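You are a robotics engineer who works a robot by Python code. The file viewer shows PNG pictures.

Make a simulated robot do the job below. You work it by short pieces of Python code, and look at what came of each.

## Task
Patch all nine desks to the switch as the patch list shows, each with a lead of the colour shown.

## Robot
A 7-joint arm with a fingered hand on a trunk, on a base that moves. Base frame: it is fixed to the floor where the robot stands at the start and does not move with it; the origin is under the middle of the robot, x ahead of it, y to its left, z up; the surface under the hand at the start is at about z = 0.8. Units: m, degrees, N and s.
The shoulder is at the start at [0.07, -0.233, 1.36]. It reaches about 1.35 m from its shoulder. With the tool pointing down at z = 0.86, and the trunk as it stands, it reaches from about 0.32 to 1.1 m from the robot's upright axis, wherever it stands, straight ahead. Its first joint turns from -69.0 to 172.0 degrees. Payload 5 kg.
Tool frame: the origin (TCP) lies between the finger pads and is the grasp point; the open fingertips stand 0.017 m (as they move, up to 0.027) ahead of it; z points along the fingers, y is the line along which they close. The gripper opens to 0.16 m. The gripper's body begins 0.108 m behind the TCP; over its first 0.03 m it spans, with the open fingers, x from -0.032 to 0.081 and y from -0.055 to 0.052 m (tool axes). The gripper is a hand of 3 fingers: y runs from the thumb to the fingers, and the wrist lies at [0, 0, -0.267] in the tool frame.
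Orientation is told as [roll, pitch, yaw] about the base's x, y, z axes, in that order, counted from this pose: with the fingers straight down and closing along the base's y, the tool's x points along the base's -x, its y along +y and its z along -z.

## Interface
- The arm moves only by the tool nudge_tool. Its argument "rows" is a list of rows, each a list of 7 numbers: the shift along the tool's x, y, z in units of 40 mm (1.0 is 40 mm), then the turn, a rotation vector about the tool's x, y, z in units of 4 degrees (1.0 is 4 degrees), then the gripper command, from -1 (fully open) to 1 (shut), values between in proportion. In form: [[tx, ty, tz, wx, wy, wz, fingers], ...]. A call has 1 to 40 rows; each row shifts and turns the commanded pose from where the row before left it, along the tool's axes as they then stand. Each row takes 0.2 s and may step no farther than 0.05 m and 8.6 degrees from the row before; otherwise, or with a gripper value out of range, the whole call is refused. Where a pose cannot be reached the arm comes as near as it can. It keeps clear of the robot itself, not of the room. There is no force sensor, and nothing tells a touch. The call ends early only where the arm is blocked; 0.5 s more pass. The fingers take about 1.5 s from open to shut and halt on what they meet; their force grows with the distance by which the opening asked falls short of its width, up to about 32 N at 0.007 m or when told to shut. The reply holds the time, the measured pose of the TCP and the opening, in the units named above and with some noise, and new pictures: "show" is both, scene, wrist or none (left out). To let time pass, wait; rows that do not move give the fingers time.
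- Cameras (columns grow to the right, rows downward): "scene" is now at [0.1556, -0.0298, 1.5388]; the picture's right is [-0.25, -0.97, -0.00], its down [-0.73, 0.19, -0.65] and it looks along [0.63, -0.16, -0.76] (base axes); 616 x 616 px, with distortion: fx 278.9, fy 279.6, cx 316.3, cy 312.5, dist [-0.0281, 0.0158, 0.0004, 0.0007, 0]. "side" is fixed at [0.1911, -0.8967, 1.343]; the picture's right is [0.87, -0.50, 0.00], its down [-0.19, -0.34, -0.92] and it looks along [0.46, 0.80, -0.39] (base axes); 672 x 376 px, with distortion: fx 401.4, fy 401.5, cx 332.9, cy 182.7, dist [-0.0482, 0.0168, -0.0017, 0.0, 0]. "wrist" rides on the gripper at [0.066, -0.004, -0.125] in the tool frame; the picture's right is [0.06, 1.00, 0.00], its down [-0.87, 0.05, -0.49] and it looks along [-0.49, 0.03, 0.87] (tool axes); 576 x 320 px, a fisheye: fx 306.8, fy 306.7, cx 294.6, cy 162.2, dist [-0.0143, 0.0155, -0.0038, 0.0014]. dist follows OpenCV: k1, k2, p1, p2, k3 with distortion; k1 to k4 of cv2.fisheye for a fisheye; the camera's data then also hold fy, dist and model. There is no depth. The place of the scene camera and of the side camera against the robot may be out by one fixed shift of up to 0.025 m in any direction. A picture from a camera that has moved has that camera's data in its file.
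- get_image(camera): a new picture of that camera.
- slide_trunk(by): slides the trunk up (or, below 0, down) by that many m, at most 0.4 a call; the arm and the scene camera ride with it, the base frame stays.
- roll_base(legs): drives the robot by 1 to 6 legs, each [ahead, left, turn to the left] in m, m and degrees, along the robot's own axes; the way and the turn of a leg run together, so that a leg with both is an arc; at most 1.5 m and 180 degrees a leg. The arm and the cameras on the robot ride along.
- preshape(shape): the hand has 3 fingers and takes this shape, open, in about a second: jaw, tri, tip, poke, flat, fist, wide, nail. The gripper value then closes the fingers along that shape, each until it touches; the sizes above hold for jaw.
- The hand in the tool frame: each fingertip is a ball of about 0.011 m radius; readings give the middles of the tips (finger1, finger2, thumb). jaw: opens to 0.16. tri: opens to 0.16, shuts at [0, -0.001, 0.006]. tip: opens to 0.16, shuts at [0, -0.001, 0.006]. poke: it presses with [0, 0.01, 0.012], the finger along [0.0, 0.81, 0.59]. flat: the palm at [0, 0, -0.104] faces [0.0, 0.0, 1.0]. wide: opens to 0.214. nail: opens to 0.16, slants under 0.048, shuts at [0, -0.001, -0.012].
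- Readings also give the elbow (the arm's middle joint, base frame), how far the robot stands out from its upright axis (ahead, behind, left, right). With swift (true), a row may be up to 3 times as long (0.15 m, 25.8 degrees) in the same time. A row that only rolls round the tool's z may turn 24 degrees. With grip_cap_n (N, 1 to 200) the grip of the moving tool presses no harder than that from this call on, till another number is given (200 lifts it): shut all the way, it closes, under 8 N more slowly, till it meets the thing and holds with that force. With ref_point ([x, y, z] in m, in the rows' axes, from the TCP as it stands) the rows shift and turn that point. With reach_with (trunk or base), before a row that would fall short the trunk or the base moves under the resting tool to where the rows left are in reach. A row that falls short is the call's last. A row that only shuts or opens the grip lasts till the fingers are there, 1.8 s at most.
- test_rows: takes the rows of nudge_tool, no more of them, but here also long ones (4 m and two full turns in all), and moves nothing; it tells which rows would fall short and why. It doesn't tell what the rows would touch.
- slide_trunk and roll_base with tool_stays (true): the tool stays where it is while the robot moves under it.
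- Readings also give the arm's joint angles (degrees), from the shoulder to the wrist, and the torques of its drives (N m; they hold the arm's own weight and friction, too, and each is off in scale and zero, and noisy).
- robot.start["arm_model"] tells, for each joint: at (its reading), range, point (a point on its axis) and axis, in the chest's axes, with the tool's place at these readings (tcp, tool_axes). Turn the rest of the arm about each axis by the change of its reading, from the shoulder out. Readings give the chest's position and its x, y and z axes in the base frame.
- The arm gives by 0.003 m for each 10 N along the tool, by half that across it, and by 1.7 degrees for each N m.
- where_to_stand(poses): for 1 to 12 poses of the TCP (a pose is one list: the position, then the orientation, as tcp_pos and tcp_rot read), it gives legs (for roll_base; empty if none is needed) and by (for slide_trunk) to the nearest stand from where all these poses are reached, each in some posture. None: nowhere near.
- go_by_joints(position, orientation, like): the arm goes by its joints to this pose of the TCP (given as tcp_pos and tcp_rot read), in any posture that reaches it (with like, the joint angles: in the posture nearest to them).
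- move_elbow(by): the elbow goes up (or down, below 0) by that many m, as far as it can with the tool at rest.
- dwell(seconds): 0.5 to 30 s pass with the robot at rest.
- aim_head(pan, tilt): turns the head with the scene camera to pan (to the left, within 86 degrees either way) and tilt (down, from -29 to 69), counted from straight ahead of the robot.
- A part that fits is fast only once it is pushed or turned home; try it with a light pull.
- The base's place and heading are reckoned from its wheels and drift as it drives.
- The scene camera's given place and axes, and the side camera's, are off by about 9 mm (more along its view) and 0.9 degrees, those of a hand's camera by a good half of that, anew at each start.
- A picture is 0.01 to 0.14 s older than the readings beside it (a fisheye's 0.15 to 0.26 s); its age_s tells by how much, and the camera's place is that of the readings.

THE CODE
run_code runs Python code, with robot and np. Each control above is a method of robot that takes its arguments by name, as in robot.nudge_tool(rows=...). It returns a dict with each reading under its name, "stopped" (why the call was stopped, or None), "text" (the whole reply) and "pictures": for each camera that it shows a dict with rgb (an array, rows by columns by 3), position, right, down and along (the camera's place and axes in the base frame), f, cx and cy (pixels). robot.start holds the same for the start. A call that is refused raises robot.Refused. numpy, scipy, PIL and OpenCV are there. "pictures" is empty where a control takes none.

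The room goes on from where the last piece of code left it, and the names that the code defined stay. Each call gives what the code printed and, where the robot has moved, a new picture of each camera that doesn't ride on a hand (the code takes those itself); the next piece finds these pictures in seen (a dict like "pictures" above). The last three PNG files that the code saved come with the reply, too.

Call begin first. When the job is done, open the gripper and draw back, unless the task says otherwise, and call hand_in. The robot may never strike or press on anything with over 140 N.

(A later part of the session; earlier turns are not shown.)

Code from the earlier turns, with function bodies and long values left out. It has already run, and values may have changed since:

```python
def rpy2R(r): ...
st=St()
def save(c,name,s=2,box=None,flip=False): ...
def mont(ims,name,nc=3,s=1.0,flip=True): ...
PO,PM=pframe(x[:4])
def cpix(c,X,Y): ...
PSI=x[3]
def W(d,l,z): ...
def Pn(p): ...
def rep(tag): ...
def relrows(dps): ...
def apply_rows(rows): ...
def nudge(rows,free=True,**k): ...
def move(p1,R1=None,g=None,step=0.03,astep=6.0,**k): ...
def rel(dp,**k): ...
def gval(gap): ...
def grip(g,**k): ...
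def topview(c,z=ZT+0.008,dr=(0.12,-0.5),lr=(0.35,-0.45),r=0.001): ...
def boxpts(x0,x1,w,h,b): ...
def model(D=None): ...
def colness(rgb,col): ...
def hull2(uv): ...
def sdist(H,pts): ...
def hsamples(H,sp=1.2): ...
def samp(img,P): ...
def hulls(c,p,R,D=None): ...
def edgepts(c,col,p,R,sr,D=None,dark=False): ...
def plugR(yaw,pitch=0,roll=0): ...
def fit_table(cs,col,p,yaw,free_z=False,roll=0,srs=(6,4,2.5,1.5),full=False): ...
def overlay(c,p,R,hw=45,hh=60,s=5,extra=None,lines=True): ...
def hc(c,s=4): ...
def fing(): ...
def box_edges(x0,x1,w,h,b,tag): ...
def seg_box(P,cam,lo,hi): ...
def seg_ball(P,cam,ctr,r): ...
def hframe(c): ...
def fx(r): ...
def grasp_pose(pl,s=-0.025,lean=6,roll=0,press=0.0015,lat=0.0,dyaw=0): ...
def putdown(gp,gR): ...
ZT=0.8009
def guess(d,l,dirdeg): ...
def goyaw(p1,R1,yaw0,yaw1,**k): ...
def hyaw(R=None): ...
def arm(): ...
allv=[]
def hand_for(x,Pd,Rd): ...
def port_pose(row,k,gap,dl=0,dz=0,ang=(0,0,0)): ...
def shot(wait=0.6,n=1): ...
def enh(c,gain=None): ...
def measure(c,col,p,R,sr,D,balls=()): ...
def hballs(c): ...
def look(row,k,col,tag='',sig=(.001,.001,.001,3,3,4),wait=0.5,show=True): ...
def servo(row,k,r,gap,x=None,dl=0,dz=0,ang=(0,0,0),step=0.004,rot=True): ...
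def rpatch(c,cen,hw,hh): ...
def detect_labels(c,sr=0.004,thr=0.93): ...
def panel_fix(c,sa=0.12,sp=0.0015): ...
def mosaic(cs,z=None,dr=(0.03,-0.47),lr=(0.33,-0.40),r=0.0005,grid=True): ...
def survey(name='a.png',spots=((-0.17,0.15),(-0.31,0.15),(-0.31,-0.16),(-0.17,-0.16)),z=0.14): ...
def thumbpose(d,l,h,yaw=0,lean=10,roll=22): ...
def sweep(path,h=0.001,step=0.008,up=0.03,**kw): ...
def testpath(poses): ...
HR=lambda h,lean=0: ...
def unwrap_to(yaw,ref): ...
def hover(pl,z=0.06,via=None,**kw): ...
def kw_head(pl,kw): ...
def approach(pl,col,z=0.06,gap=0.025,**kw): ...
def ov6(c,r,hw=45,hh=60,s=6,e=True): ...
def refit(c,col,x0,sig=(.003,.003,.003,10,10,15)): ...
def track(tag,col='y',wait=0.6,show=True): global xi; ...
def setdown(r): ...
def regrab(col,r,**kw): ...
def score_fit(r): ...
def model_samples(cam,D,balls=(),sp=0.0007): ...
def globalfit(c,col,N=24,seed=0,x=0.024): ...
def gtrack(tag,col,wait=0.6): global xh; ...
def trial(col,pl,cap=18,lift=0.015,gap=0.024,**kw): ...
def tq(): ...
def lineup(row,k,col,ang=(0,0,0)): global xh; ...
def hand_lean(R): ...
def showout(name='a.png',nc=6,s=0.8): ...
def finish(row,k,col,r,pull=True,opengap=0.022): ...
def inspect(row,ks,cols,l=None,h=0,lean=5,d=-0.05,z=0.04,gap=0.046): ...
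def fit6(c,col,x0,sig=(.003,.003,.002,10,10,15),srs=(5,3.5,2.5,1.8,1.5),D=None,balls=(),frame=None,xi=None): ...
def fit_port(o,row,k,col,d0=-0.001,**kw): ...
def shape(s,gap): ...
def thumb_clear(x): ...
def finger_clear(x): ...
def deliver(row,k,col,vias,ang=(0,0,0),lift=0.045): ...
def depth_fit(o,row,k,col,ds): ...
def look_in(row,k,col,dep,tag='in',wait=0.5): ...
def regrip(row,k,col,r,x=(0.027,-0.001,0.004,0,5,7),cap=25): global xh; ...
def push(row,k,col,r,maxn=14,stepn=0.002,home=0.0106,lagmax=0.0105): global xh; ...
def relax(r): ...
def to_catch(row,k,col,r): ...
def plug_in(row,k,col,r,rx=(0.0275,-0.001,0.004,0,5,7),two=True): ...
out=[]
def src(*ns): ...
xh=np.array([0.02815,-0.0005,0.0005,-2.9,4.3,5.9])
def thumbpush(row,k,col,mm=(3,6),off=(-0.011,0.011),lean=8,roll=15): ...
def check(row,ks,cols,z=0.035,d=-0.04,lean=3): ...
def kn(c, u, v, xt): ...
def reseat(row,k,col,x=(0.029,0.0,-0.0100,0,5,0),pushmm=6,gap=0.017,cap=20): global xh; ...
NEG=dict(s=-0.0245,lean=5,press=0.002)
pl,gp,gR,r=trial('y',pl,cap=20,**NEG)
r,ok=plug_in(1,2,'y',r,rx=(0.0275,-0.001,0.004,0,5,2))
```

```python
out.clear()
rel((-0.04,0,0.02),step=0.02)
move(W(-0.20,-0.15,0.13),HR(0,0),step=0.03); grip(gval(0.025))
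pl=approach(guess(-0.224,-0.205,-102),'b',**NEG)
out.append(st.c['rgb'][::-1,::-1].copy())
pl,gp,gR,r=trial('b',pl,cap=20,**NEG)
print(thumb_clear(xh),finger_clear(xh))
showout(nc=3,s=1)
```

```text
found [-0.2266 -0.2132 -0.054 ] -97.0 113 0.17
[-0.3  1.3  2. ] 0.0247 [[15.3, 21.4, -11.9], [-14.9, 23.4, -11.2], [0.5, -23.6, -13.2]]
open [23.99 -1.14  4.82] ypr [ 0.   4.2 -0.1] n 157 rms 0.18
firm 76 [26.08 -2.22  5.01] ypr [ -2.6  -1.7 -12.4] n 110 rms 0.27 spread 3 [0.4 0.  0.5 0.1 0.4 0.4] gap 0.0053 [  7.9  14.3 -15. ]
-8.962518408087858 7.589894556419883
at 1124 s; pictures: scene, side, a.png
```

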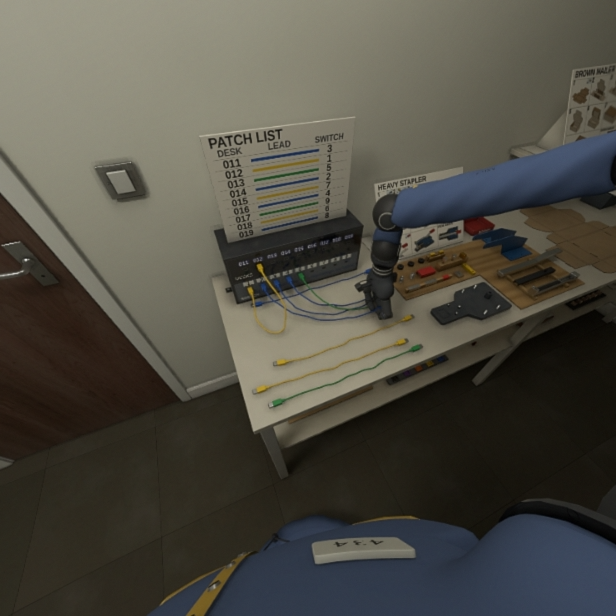

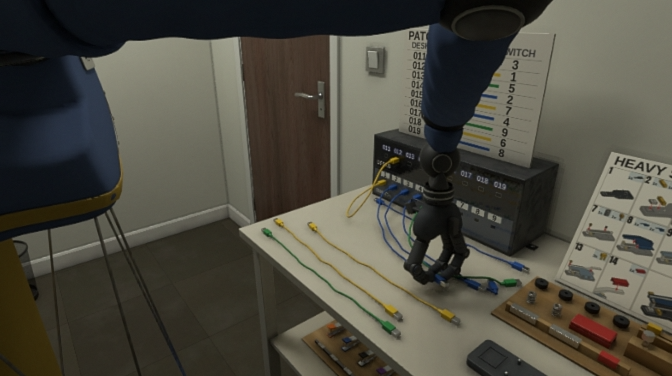

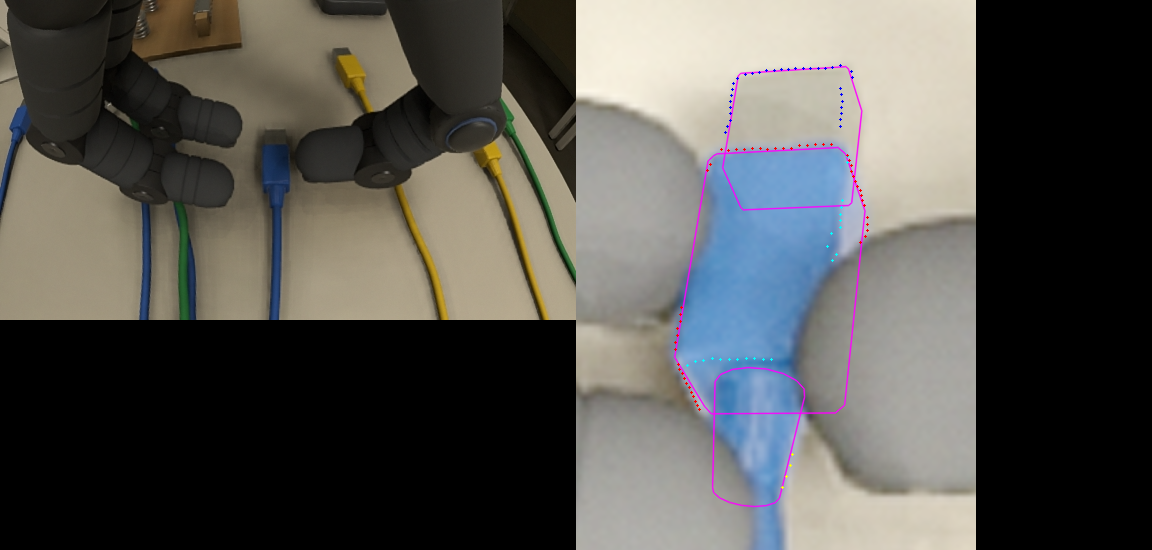

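```python
out.clear()
r=deliver(1,4,'b',vias=[(-0.22,-0.14,0.06,-70),(-0.18,-0.04,0.11,-35),(-0.13,0.03,0.115,-10)])
r,ok=plug_in(1,4,'b',r,rx=(0.0275,-0.001,0.004,0,5,0)); print(ok)
showout(nc=7,s=0.65)
```

```text
carried 71 [27.54 -2.53  4.47] ypr [ -3.7  -7.5 -17.4] n 119 rms 0.37 spread 1 [0. 0. 0. 0. 0. 0.] gap 0.0042 [  8.1  14.3 -15. ]
   clear thumb -9.9 fingers 12.5
far tip [-24.24  -0.12   3.93] (ref [-23.39   0.45   3.03] ) ang [0.8 1.5 3.8] | hand [26.5  -2.8   5.77] ypr [ -3.5  -5.7 -13.4] n 96 rms 0.44 | lag [-0.7  0.5  1.9] nd 21 gap 0.0042
9 tip [-9.24 -1.27  0.23] (ref [-8.99 -1.18  0.57] ) ang [ 0.6  2.4 -2.4] | hand [26.64 -2.8   5.48] ypr [ -3.8  -3.9 -17.5] n 101 rms 0.24 | lag [-0.7 -0.8  2.4] nd 9 gap 0.0041
4 tip [-4.22  0.9  -0.34] (ref [-3.84  0.88 -0.23] ) ang [ 0.7  2.2 -0.2] | hand [26.38 -2.78  5.69] ypr [ -3.5  -3.  -16.5] n 110 rms 0.25 | lag [-0.5  0.2  2.3] nd 12 gap 0.0041
1 tip [-1.01  0.13  0.06] (ref [-0.78 -0.01  0.24] ) ang [ 0.9  2.4 -0.8] | hand [26.42 -2.73  5.6 ] ypr [ -3.3  -2.8 -17. ] n 111 rms 0.33 | lag [-0.3  0.2  2.6] nd 8 gap 0.0041
    dtq [ 2.01 -0.28  0.14 -0.16  0.16  0.17  0.04]
enter tip [ 1.47 -0.5  -0.06] (ref [ 1.39 -0.49 -0.45] ) ang [ 0.3  0.6 -0.9] | hand [26.71 -2.71  5.78] ypr [ -3.4  -4.8 -17.1] n 106 rms 0.28 | lag [-0.1 -0.3  2. ] nd 7 gap 0.0041
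      lean -5.4 extra lag -0.4 dtq [-0.31  0.19  0.14  0.02]
enter tip [2.41 0.   0.28] (ref [ 3.01 -0.61  0.25] ) ang [ 1.5  2.7 -1.2] | hand [26.08 -2.27  5.74] ypr [ -3.   -2.4 -17.5] n 96 rms 0.27 | lag [-0.5 -0.5  2.7] nd 4 gap 0.004
      lean -5.4 extra lag -0.0 dtq [-0.68  0.48 -0.36  0.03]
in depth 3.9 (by hand 4.0) ang [ 0.   0.4 -1.4] | hand [ 26.6  -2.7   5.2  -3.6  -5.1 -17.6] n 80 edge 0.6 | lag [-1.5  0.2  2.5] gap 0.003
      lean -5.5 extra lag 1.0 dtq [-1.1   1.21 -0.62  0.04]
in depth 4.7 (by hand 4.8) ang [ 0.4 -0.  -1.4] | hand [ 26.5  -2.5   5.3  -3.3  -4.8 -17.5] n 76 edge 0.6 | lag [-2.6 -0.2  2.2] gap 0.003
      lean -4.9 extra lag 2.1 dtq [-2.25  1.43 -0.97 -0.02]
in depth 6.6 (by hand 7.0) ang [ 0.2 -0.3 -1.1] | hand [ 26.2  -2.7   5.8  -3.6  -4.5 -17.5] n 69 edge 0.6 | lag [-2.4  0.4  1.7] gap 0.0031
      lean -4.3 extra lag 1.9 dtq [-2.23  1.96 -0.98  0.03]
open depth 6.4 (by hand 7.5) ang [ 1.   0.5 -0.5] | hand [ 25.2  -3.4   5.7  -3.1  -3.7 -16.8] n 145 edge 0.6 | lag [0.2 0.5 1.9] gap 0.0215
placed depth 6.7 (by hand 6.4) ang [ 1.1 -0.6 -1.6] | hand [27.9 -1.5  4.1  1.3  4.4 -1.5] n 120 edge 1.0 | lag [0.2 0.5 1.8] gap 0.0215
gripped depth 6.6 (by hand 6.3) ang [-2.3 -0.1 -1.5] | hand [27.8 -1.   4.  -2.1  5.  -1.7] n 64 edge 0.9 | lag [0.1 0.7 1.8] gap 0.004
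in depth 6.5 (by hand 6.8) ang [-2.  -0.2 -1.6] | hand [27.5 -0.6  4.3 -1.8  4.9 -1.7] n 66 edge 1.0 | lag [-1.7  0.4  1.6] gap 0.0035
      lean 5.1 extra lag 1.9 dtq [-1.58  0.81 -0.68  0.05]
in depth 7.6 (by hand 7.9) ang [-0.7 -0.2 -1.1] | hand [27.4 -0.2  4.6 -0.5  4.9 -1.1] n 63 edge 0.9 | lag [-2.5  0.5  1.3] gap 0.0037
      lean 5.1 extra lag 2.6 dtq [-3.    1.75 -1.42  0.07]
in depth 8.6 (by hand 8.9) ang [-1.2 -0.4 -1.5] | hand [27.2 -0.5  4.7 -1.   4.7 -1.6] n 59 edge 0.9 | lag [-3.3  0.6  1.2] gap 0.0037
      lean 5.1 extra lag 3.4 dtq [-4.32  2.38 -2.04  0.01]
in depth 11.3 (by hand 11.3) ang [-2.  -0.1 -0.1] | hand [27.3 -0.6  4.4 -1.8  5.  -0.2] n 62 edge 0.8 | lag [-2.7  0.8  1.5] gap 0.0034
      lean 5.1 extra lag 2.9 dtq [-3.48  2.09 -1.44  0.02]
in depth 12.7 (by hand 12.7) ang [-1.9 -0.2 -0.3] | hand [27.3 -0.6  4.4 -1.7  4.9 -0.5] n 61 edge 0.9 | lag [-3.3  0.5  1.5] gap 0.0034
      lean 5.1 extra lag 3.4 dtq [-3.96  2.32 -1.91  0.07]
in depth 12.8 (by hand 13.0) ang [-0.6 -1.2 -1. ] | hand [27.2 -0.2  4.9 -0.5  3.9 -1.1] n 64 edge 0.9 | lag [-5.   0.3  1. ] gap 0.0034
      lean 5.1 extra lag 5.1 dtq [-5.09  3.09 -2.59  0.04]
in depth 12.8 (by hand 13.1) ang [-0.9 -0.8 -0.9] | hand [27.  -0.3  4.9 -0.8  4.3 -0.9] n 62 edge 0.9 | lag [-6.8  0.3  1. ] gap 0.0034
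      lean 5.1 extra lag 7.0 dtq [-7.43  4.5  -3.33  0.06]
HOME
open depth 12.7 (by hand 12.4) ang [-0.5 -1.2 -0.6] | hand [27.4 -1.3  5.3 -0.2  3.8 -0.6] n 121 edge 0.8 | lag [-0.4  1.2  0.6] gap 0.023
home
at 1162 s; pictures: scene, side, a.png
```

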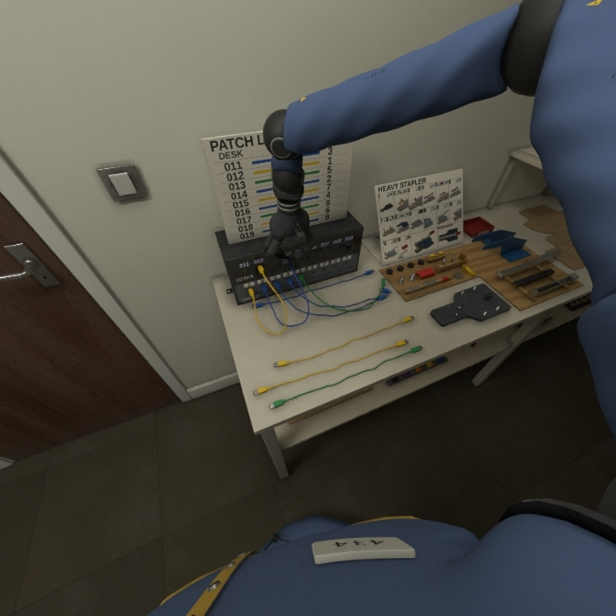

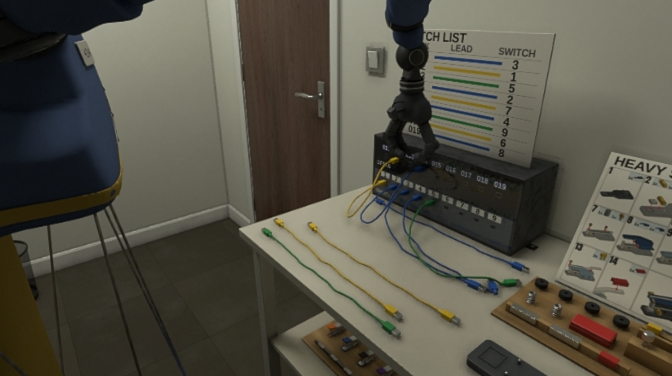

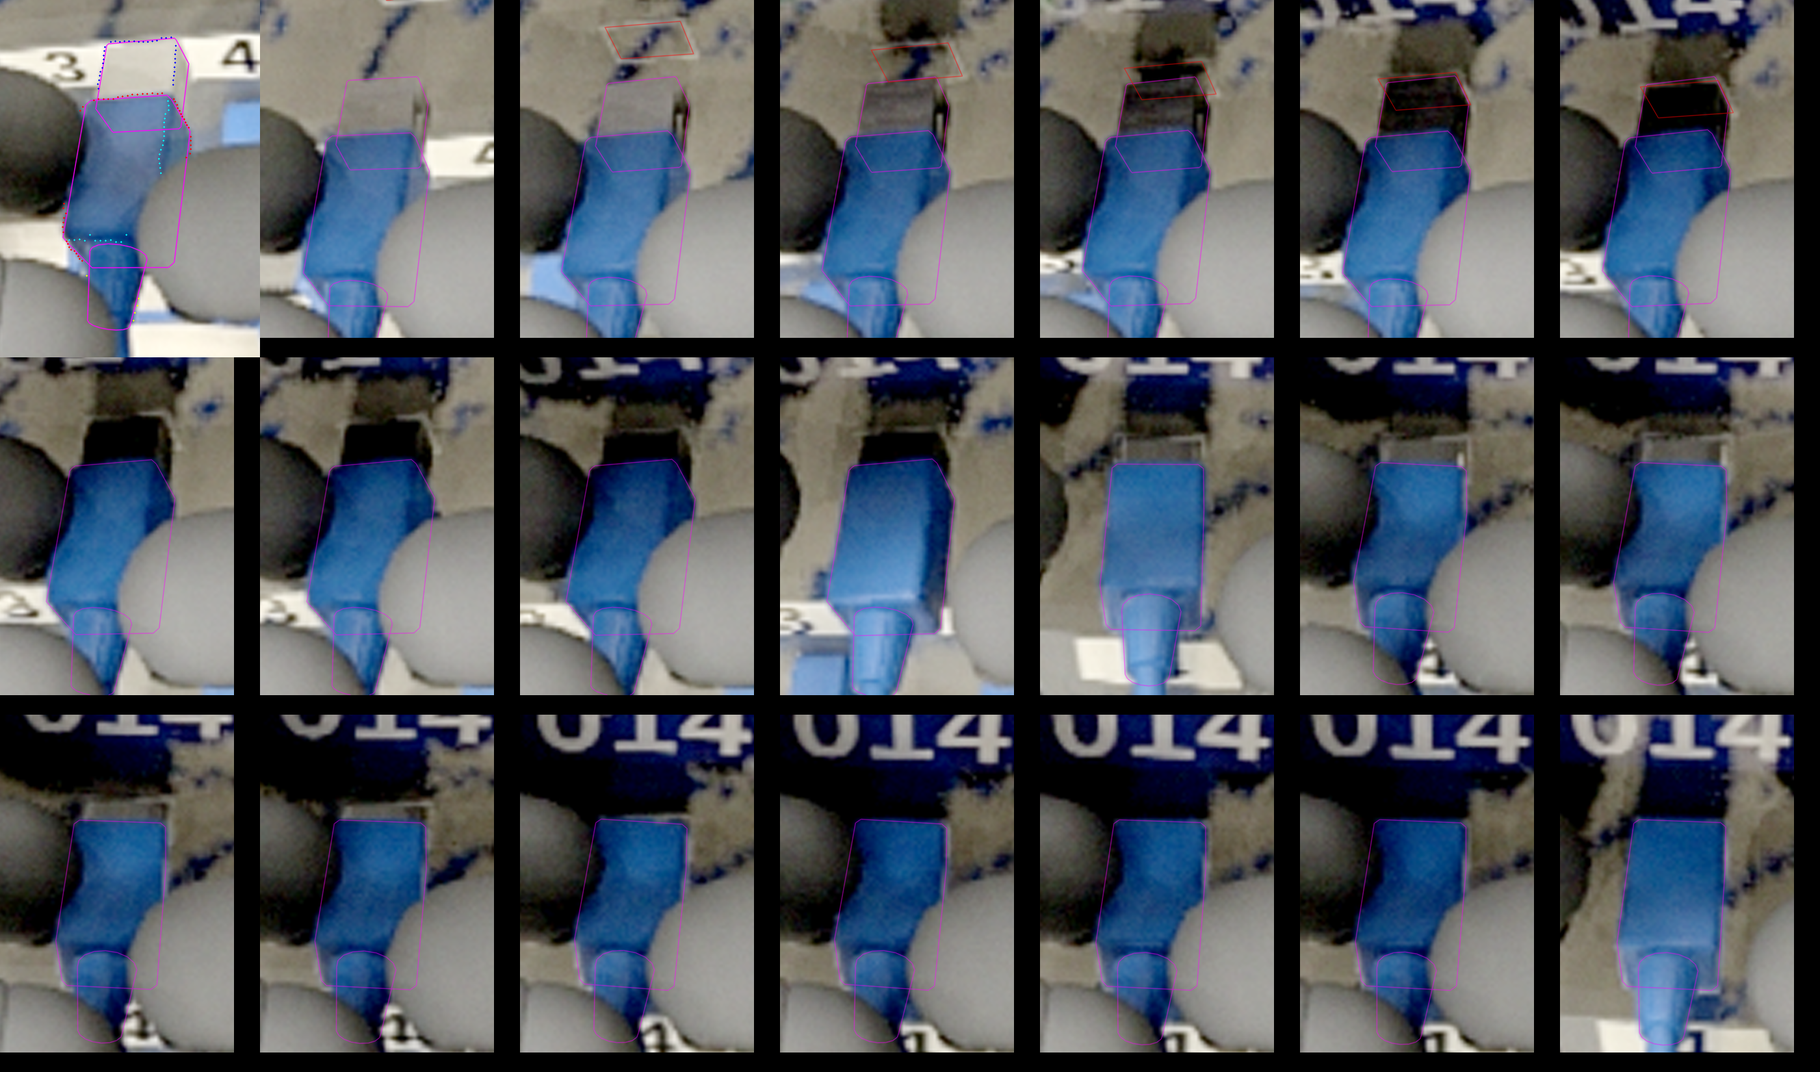

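```python
rel((-0.05,0,0.02),step=0.02)
survey(spots=((-0.20,0.10),(-0.31,-0.14),(-0.17,-0.22)),z=0.15); st.head=0
move(W(-0.17,-0.26,0.04),rpy2R([0,12,PSI])); c=shot(); save(c,'b.png',2.4,flip=True); move(W(-0.17,-0.24,0.10))
```

```text
at 1175 s; pictures: scene, side, a.png, b.png
```

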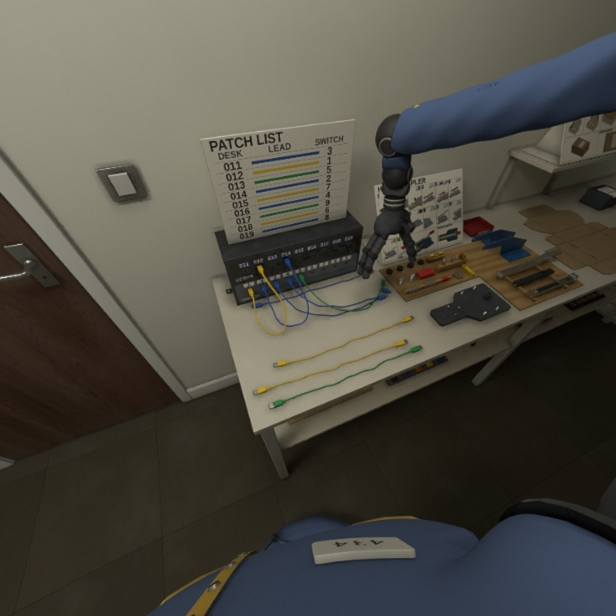

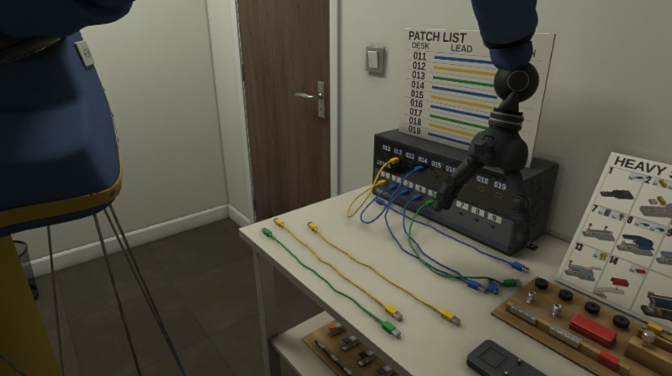

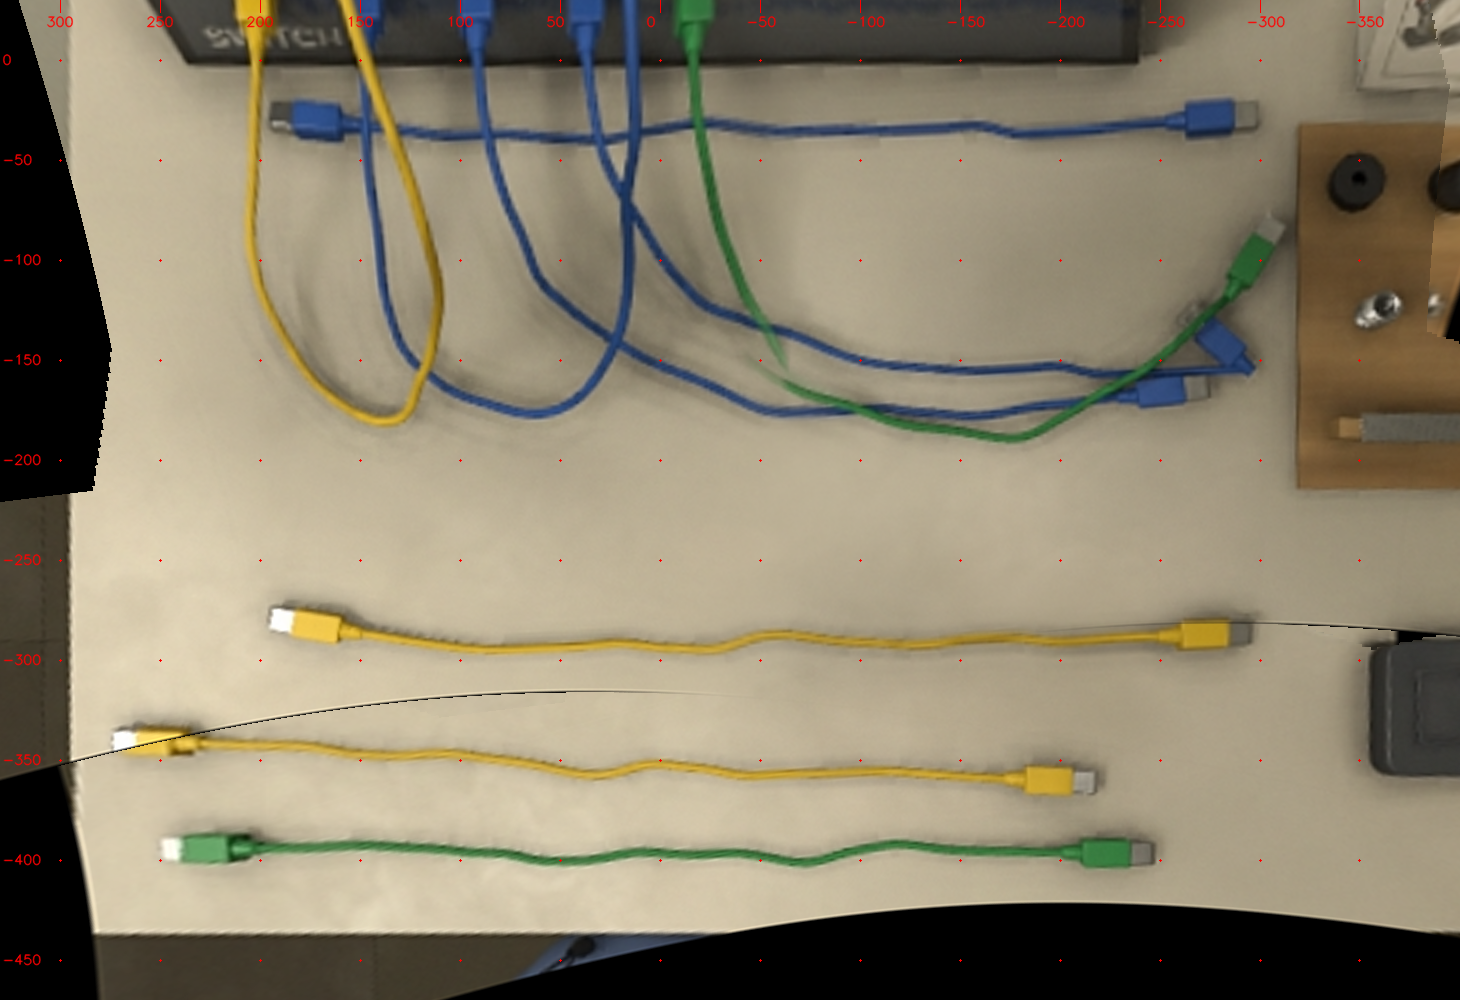

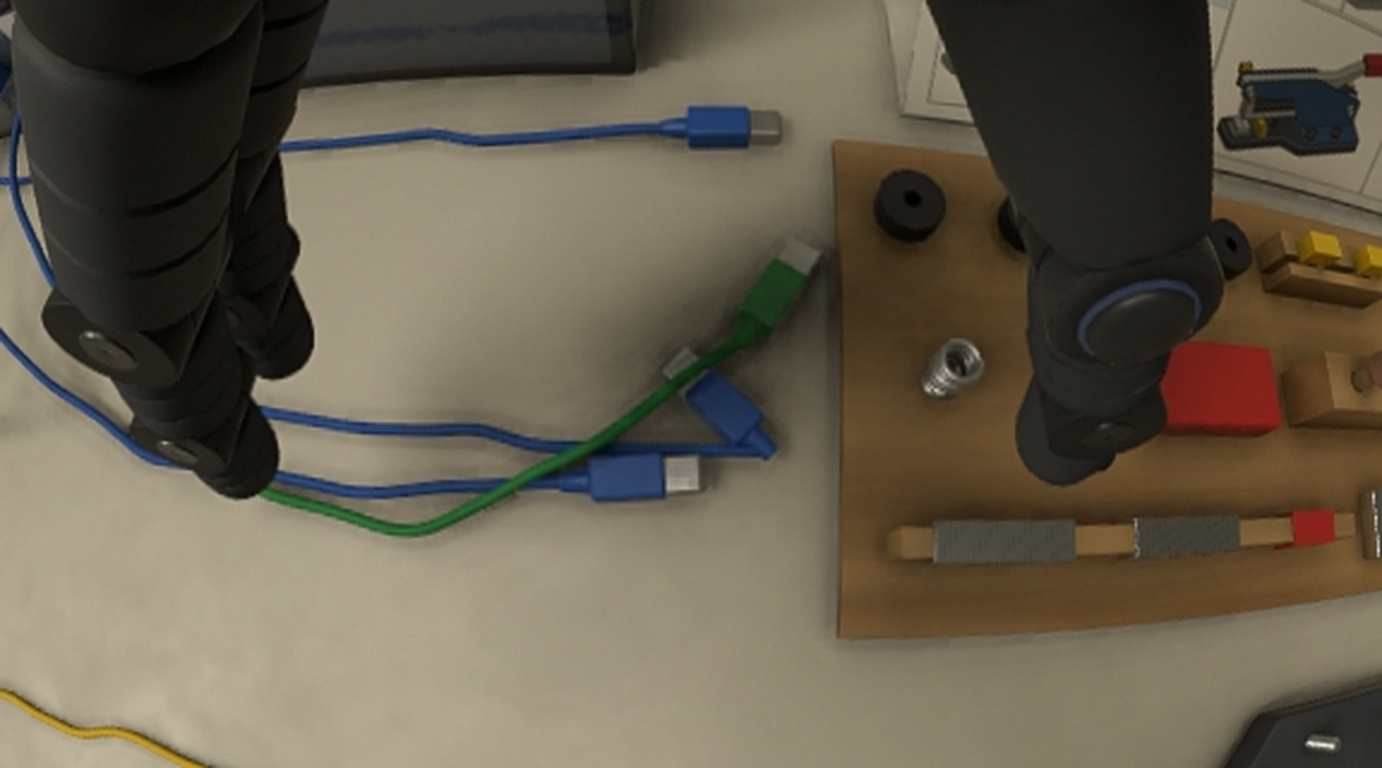

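```python
MID=dict(s=-0.0265,lean=3,roll=-9,press=-0.001)
out.clear()
move(W(-0.14,-0.25,0.08),HR(0,0)); grip(gval(0.025)); st.head=0
pl=approach(guess(-0.099,-0.296,-38),'g',**MID)
r6=fit6(st.c,'g',np.r_[Pn(pl['p']),pl['yaw']-PSI,0,0],frame=(PO,PM),balls=hballs(st.c),sig=(.002,.002,.003,5,8,8),srs=(3,2,1.5)); print(fx(r6)); out.append(ov6(st.c,r6,40,55,5))
showout(nc=3,s=1); save(st.c,'b.png',2.4,flip=True)
```

```text
found [-0.0919 -0.3008 -0.0541] -31.8 82 0.13
[ -92.   -300.59  -53.61] ypr [-31.4  -2.2  -0.6] n 162 rms 0.17
at 1182 s; pictures: scene, side, a.png, b.png
```

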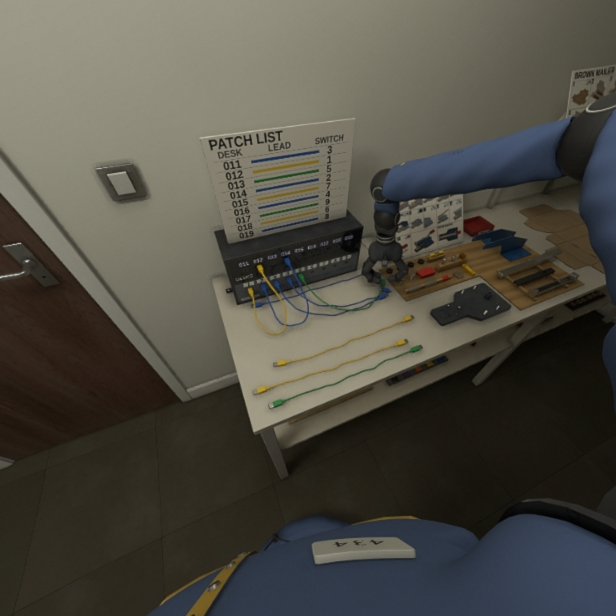

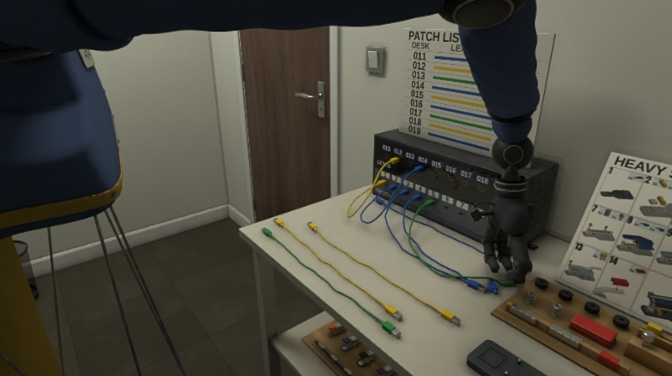

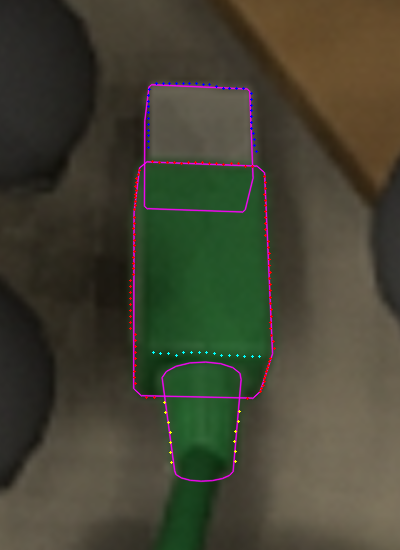

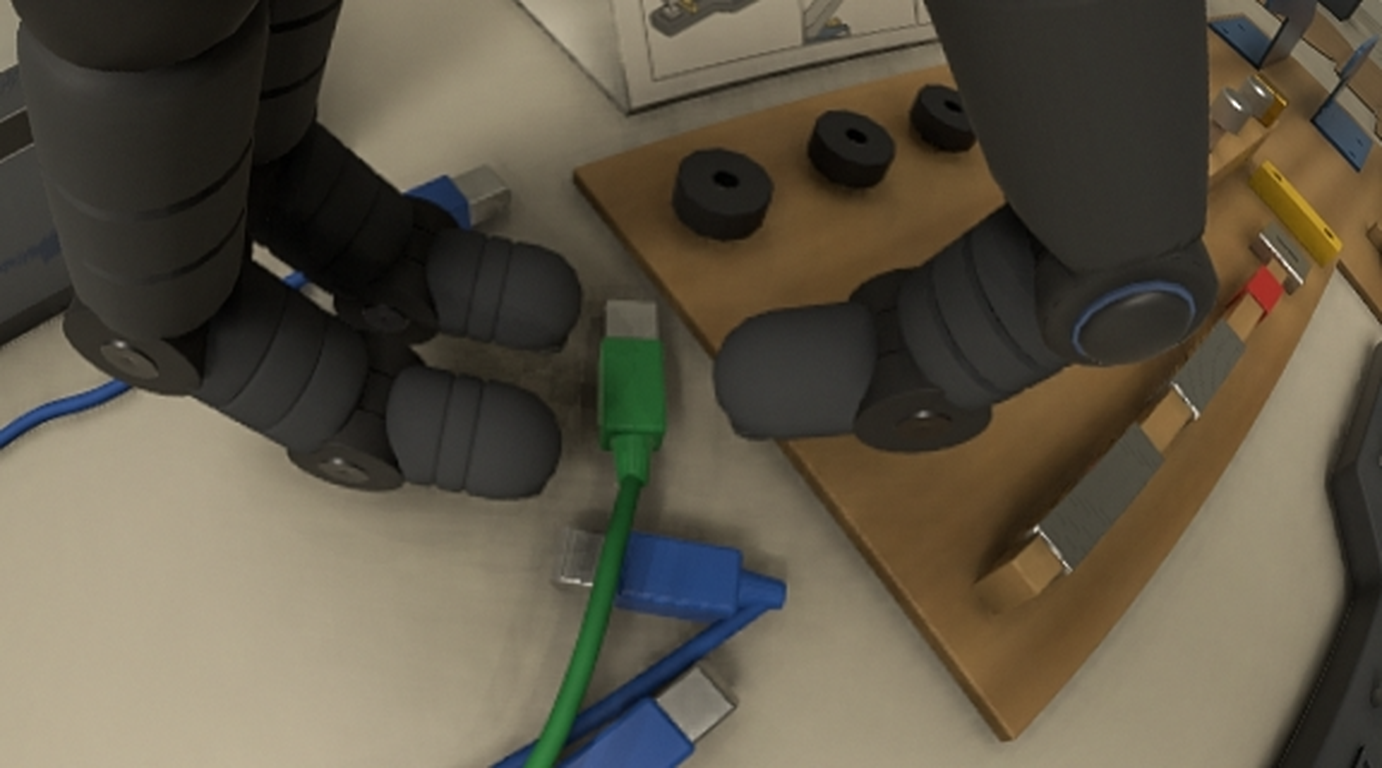

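```python
out.clear()
MID=dict(s=-0.026,lean=3,roll=-9,press=-0.001)
pl,gp,gR,r=trial('g',pl,cap=20,gap=0.021,**MID)
print(thumb_clear(xh),finger_clear(xh))
showout(nc=3,s=1); save(allv[-1],'b.png',2,flip=True)
```

```text
[ 0.6 -0.   5.4] 0.0199 [[15.1, 18.4, -13.8], [-14.5, 21.1, -11.0], [-0.1, -22.2, -12.9]]
open [24.65 -0.79 -0.  ] ypr [1.1 1.8 8.7] n 134 rms 0.26
firm 59 [23.11 -2.4  -3.05] ypr [-8.1 11.8 -7.1] n 73 rms 0.22 spread 1 [0. 0. 0. 0. 0. 0.] gap 0.0014 [  5.5  13.5 -13.2]
-2.101495722199251 4.938489086353531
at 1191 s; pictures: scene, side, a.png, b.png
```

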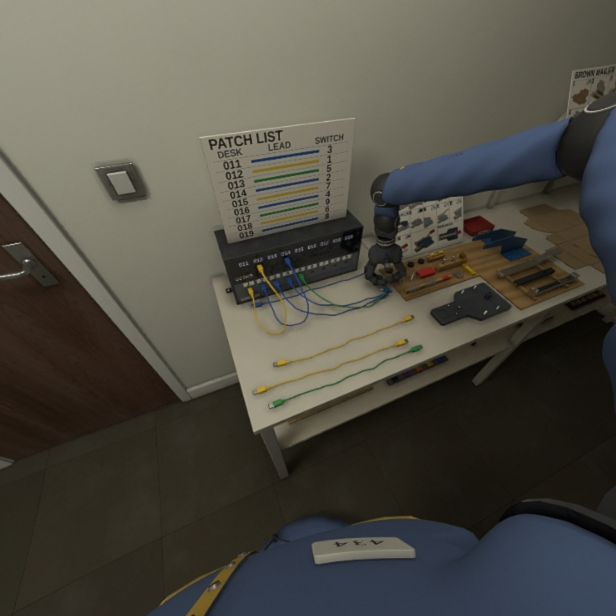

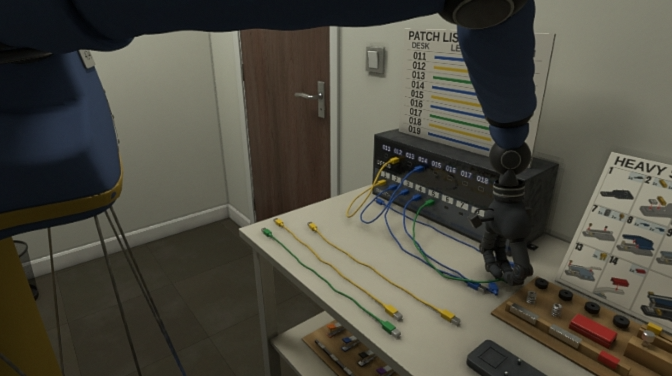

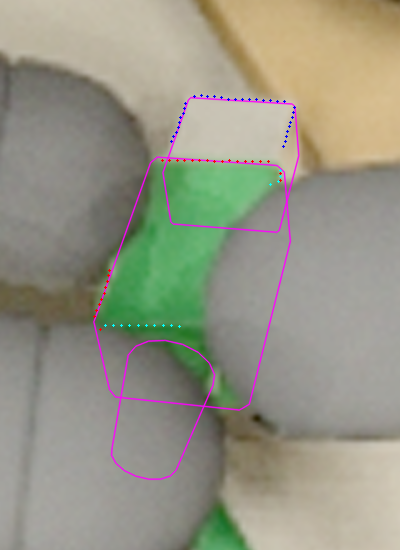

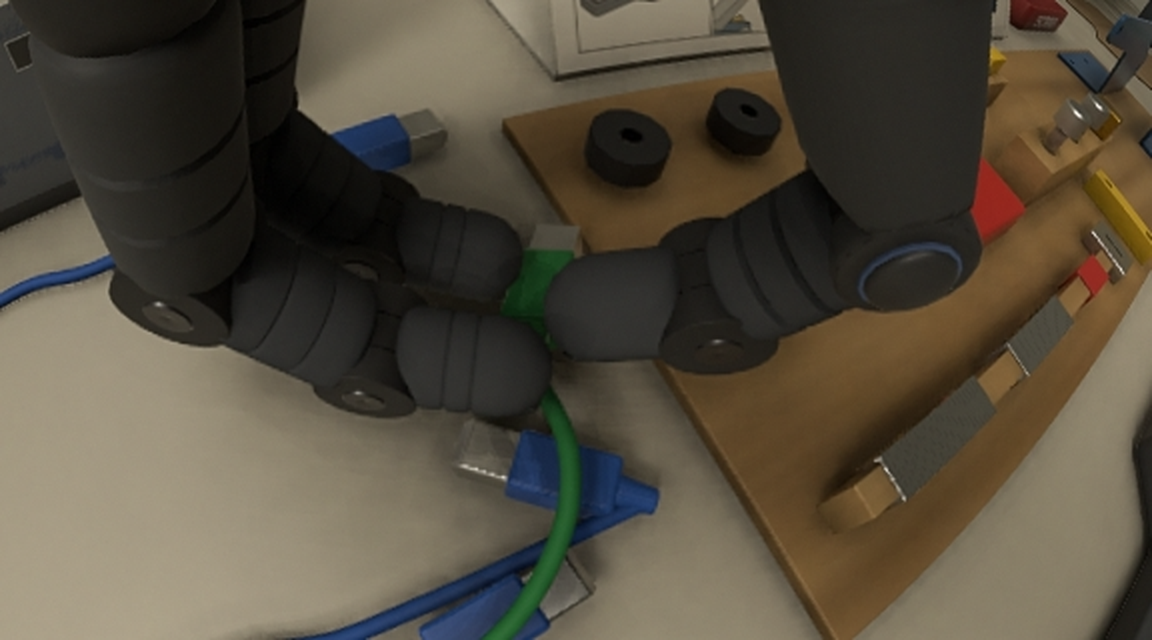

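```python
out.clear()
rel((-0.01,0.02,0.02),step=0.008); c,r=gtrack('lifted','g')
move(W(-0.17,-0.25,-0.01),HR(-60,8),step=0.012,astep=4); st.head=-60; c,r=gtrack('moved','g')
print(thumb_clear(xh),finger_clear(xh))
showout(nc=3,s=1); save(allv[-1],'b.png',2,flip=True)
```

```text
lifted 43 [21.37 -2.27 -0.74] ypr [-10.7  12.7 -10.3] n 56 rms 0.25 spread 5 [1.1 0.2 1.5 2.3 0.3 2.1] gap 0.0014 [  5.5  13.5 -13.2]
moved 60 [23.83 -2.28 -4.28] ypr [-7.7 12.3 -9.2] n 68 rms 0.13 spread 5 [0.7 0.1 0.9 0.2 0.4 0.2] gap 0.0014 [  5.5  13.5 -13.2]
-2.9271186028881457 6.636157877338349
at 1196 s; pictures: scene, side, a.png, b.png
```

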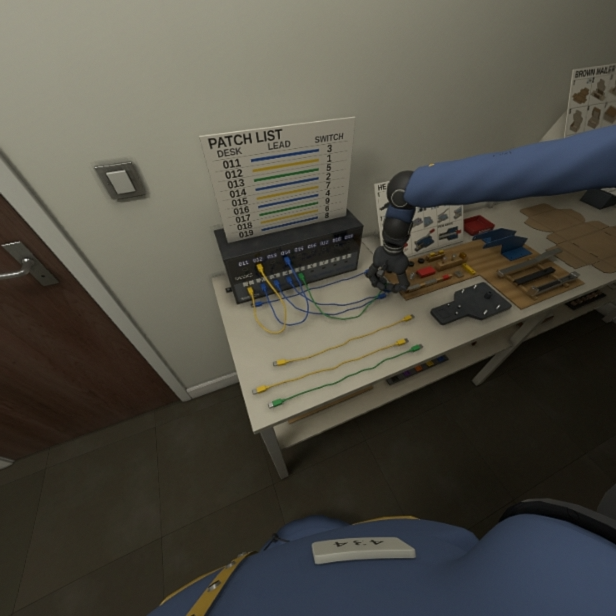

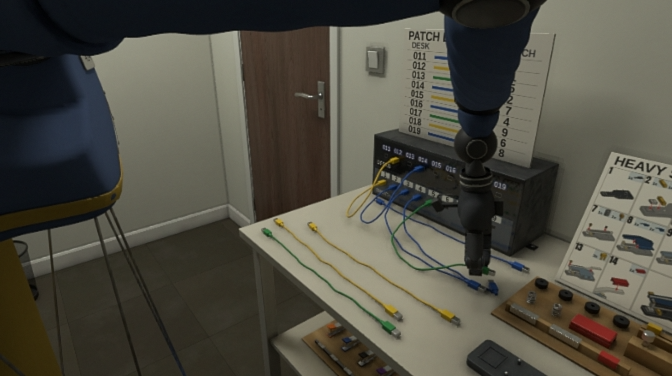

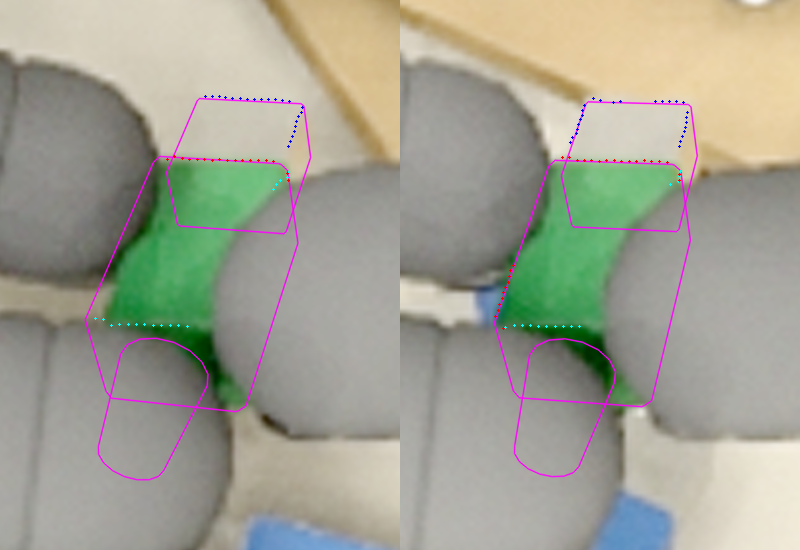

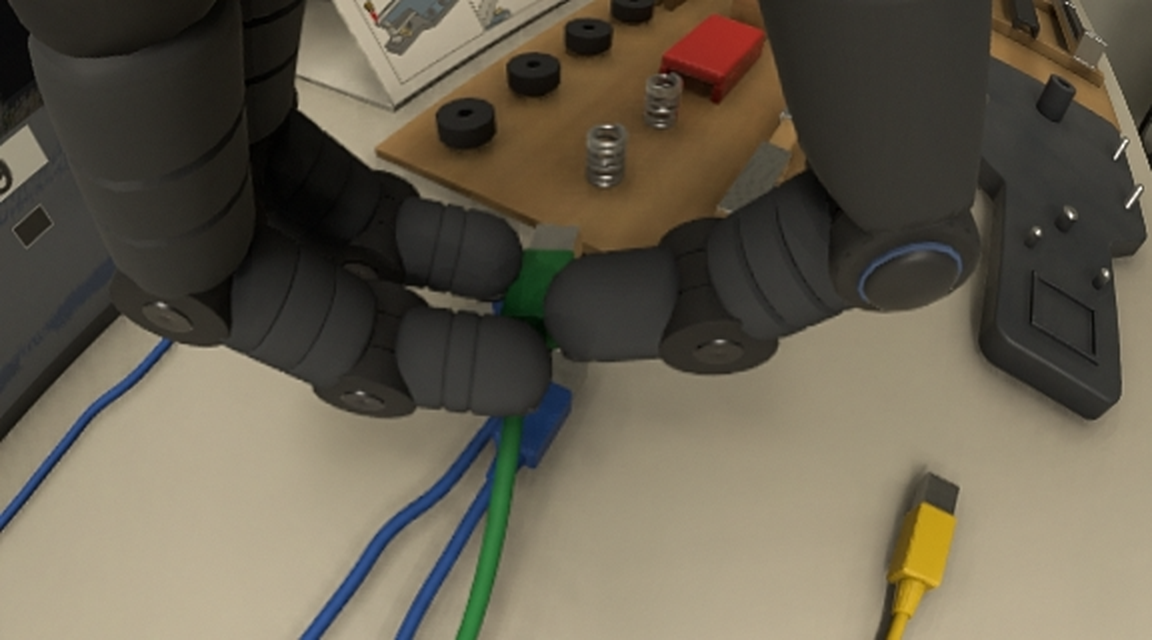

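```python
out.clear()
move(W(-0.232,-0.20,-0.03),HR(-80,10),step=0.012,astep=4); st.head=-80
xh=np.array([0.0235,-0.0023,-0.0038,-7.8,12,-8.5]); r['x']=xh.copy()
MID=dict(s=-0.027,lean=3,roll=-9,press=-0.0007)
pl,gp,gR,r=regrab('g',r,cap=20,**MID)
print(thumb_clear(xh),finger_clear(xh))
showout(nc=3,s=1); save(allv[-1],'b.png',2,flip=True)
```

```text
Traceback (most recent call last):
  File "code102", line 5, in <module>
    pl,gp,gR,r=regrab('g',r,cap=20,**MID)
               ~~~~~~^^^^^^^^^^^^^^^^^^^^
  File "code56", line 11, in regrab
    pl=setdown(r); c=shot(); pl=fit_table(c,col,pl['p'],pl['yaw'],srs=(9,6,4,2.5,1.5)); print('lies',np.round(Pn(pl['p']),4),round(pl['yaw']-PSI,1),pl['n'])
                                                                                                                 ~~^^^^^
TypeError: 'NoneType' object is not subscriptable
at 1203 s; pictures: scene, side
```

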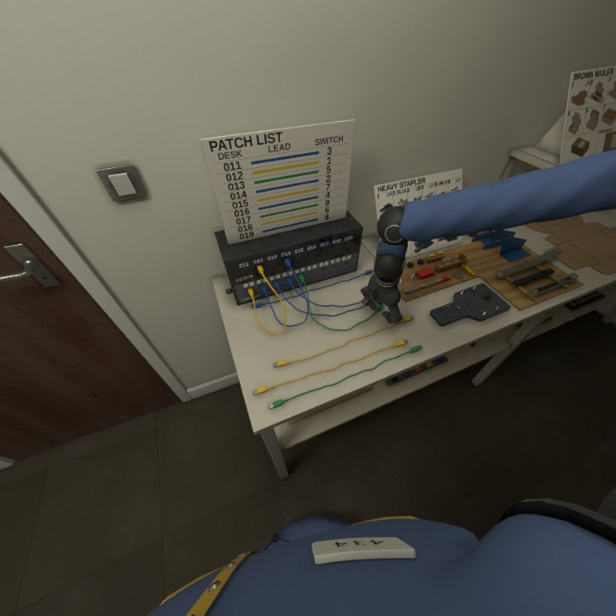

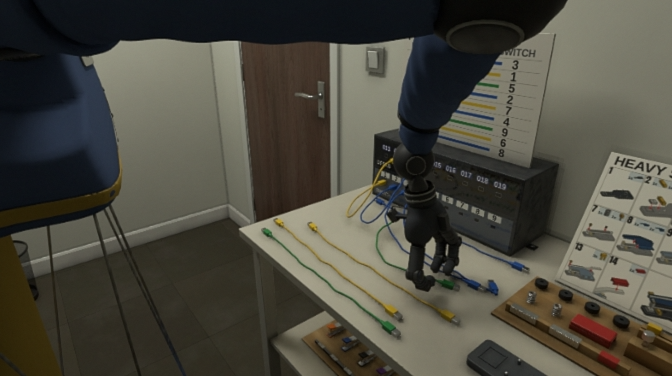

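```python
c0=shot(); move(st.p+[0,0,0.04],HR(-80,0),g=gval(0.08)); grip(gval(0.10)); c=shot()
mont([np.ascontiguousarray(c0['rgb'][::-1,::-1]),np.ascontiguousarray(c['rgb'][::-1,::-1])],'a.png',2,1.6,flip=False)
save(mosaic([c],dr=(-0.08,-0.34),lr=(0.0,-0.34),r=0.0004),'b.png',1)
```

```text
at 1206 s; pictures: scene, side, a.png, b.png
```

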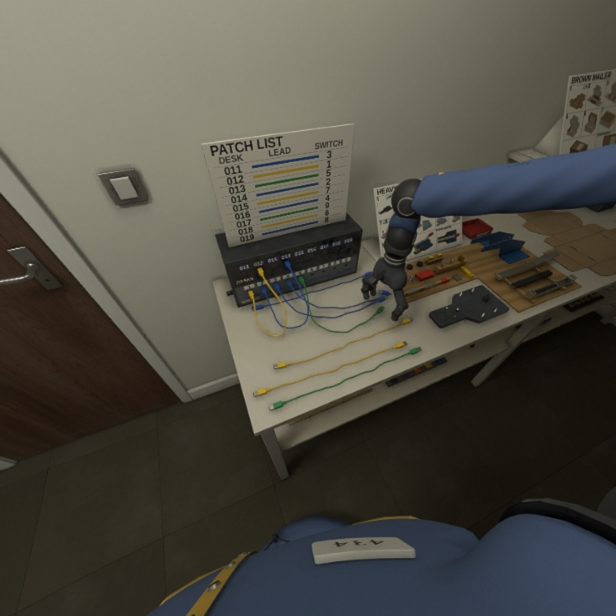

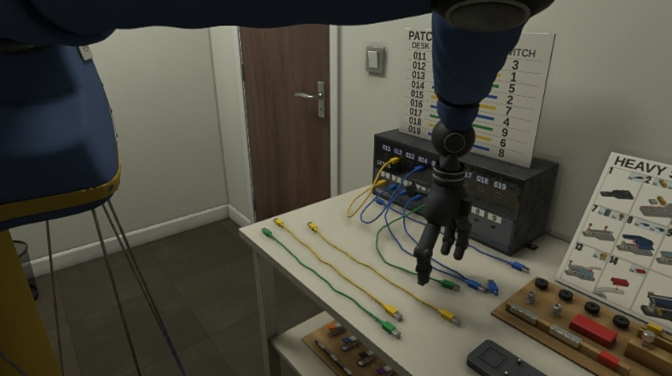

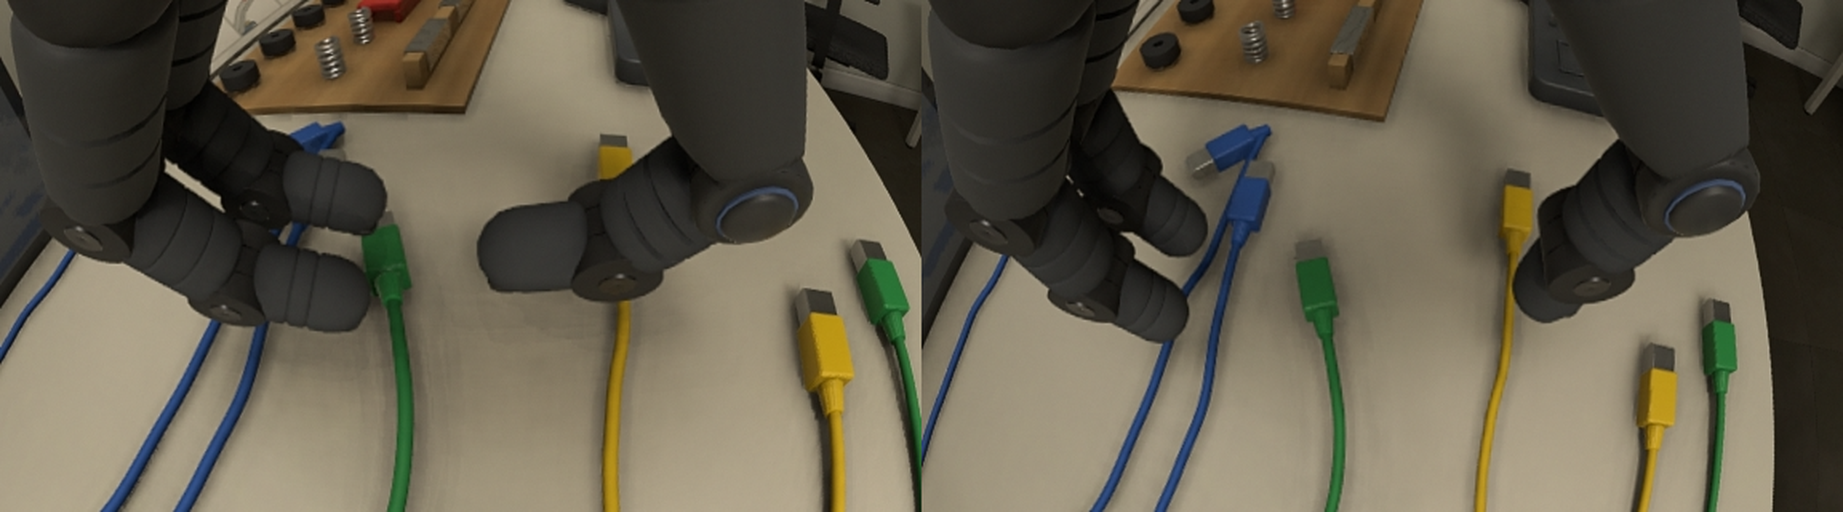

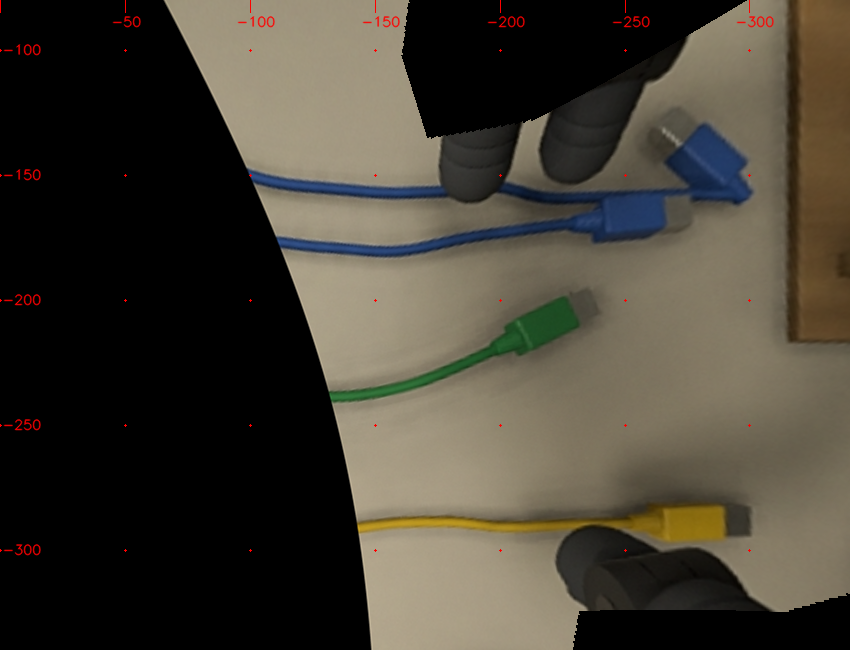

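```python
out.clear()
g0=guess(-0.210,-0.217,-68)
move(W(-0.215,-0.195,-0.02),HR(-68,3)); st.head=-68; c=shot()
for roll,z in ((0,0.0056),(90,0.0068)):
    p=g0['p'].copy(); p[2]=ZT+z
    q=fit6(c,'g',np.r_[Pn(p),-68,0,roll],frame=(PO,PM),balls=hballs(c),sig=(.004,.004,.001,8,4,8),srs=(8,6,4,3,2,1.5)); print(roll,fx(q),score_fit(q)); out.append(ov6(c,q,40,55,5))
showout(nc=3,s=1)
```

```text
0 [-206.04 -226.88  -53.77] ypr [-63.8   9.2  -0.1] n 154 rms 0.17 128.0859806216343
90 [-206.07 -227.4   -52.75] ypr [-64.1   0.5  73.8] n 113 rms 0.18 74.72665683319444
at 1207 s; pictures: scene, side, a.png
```

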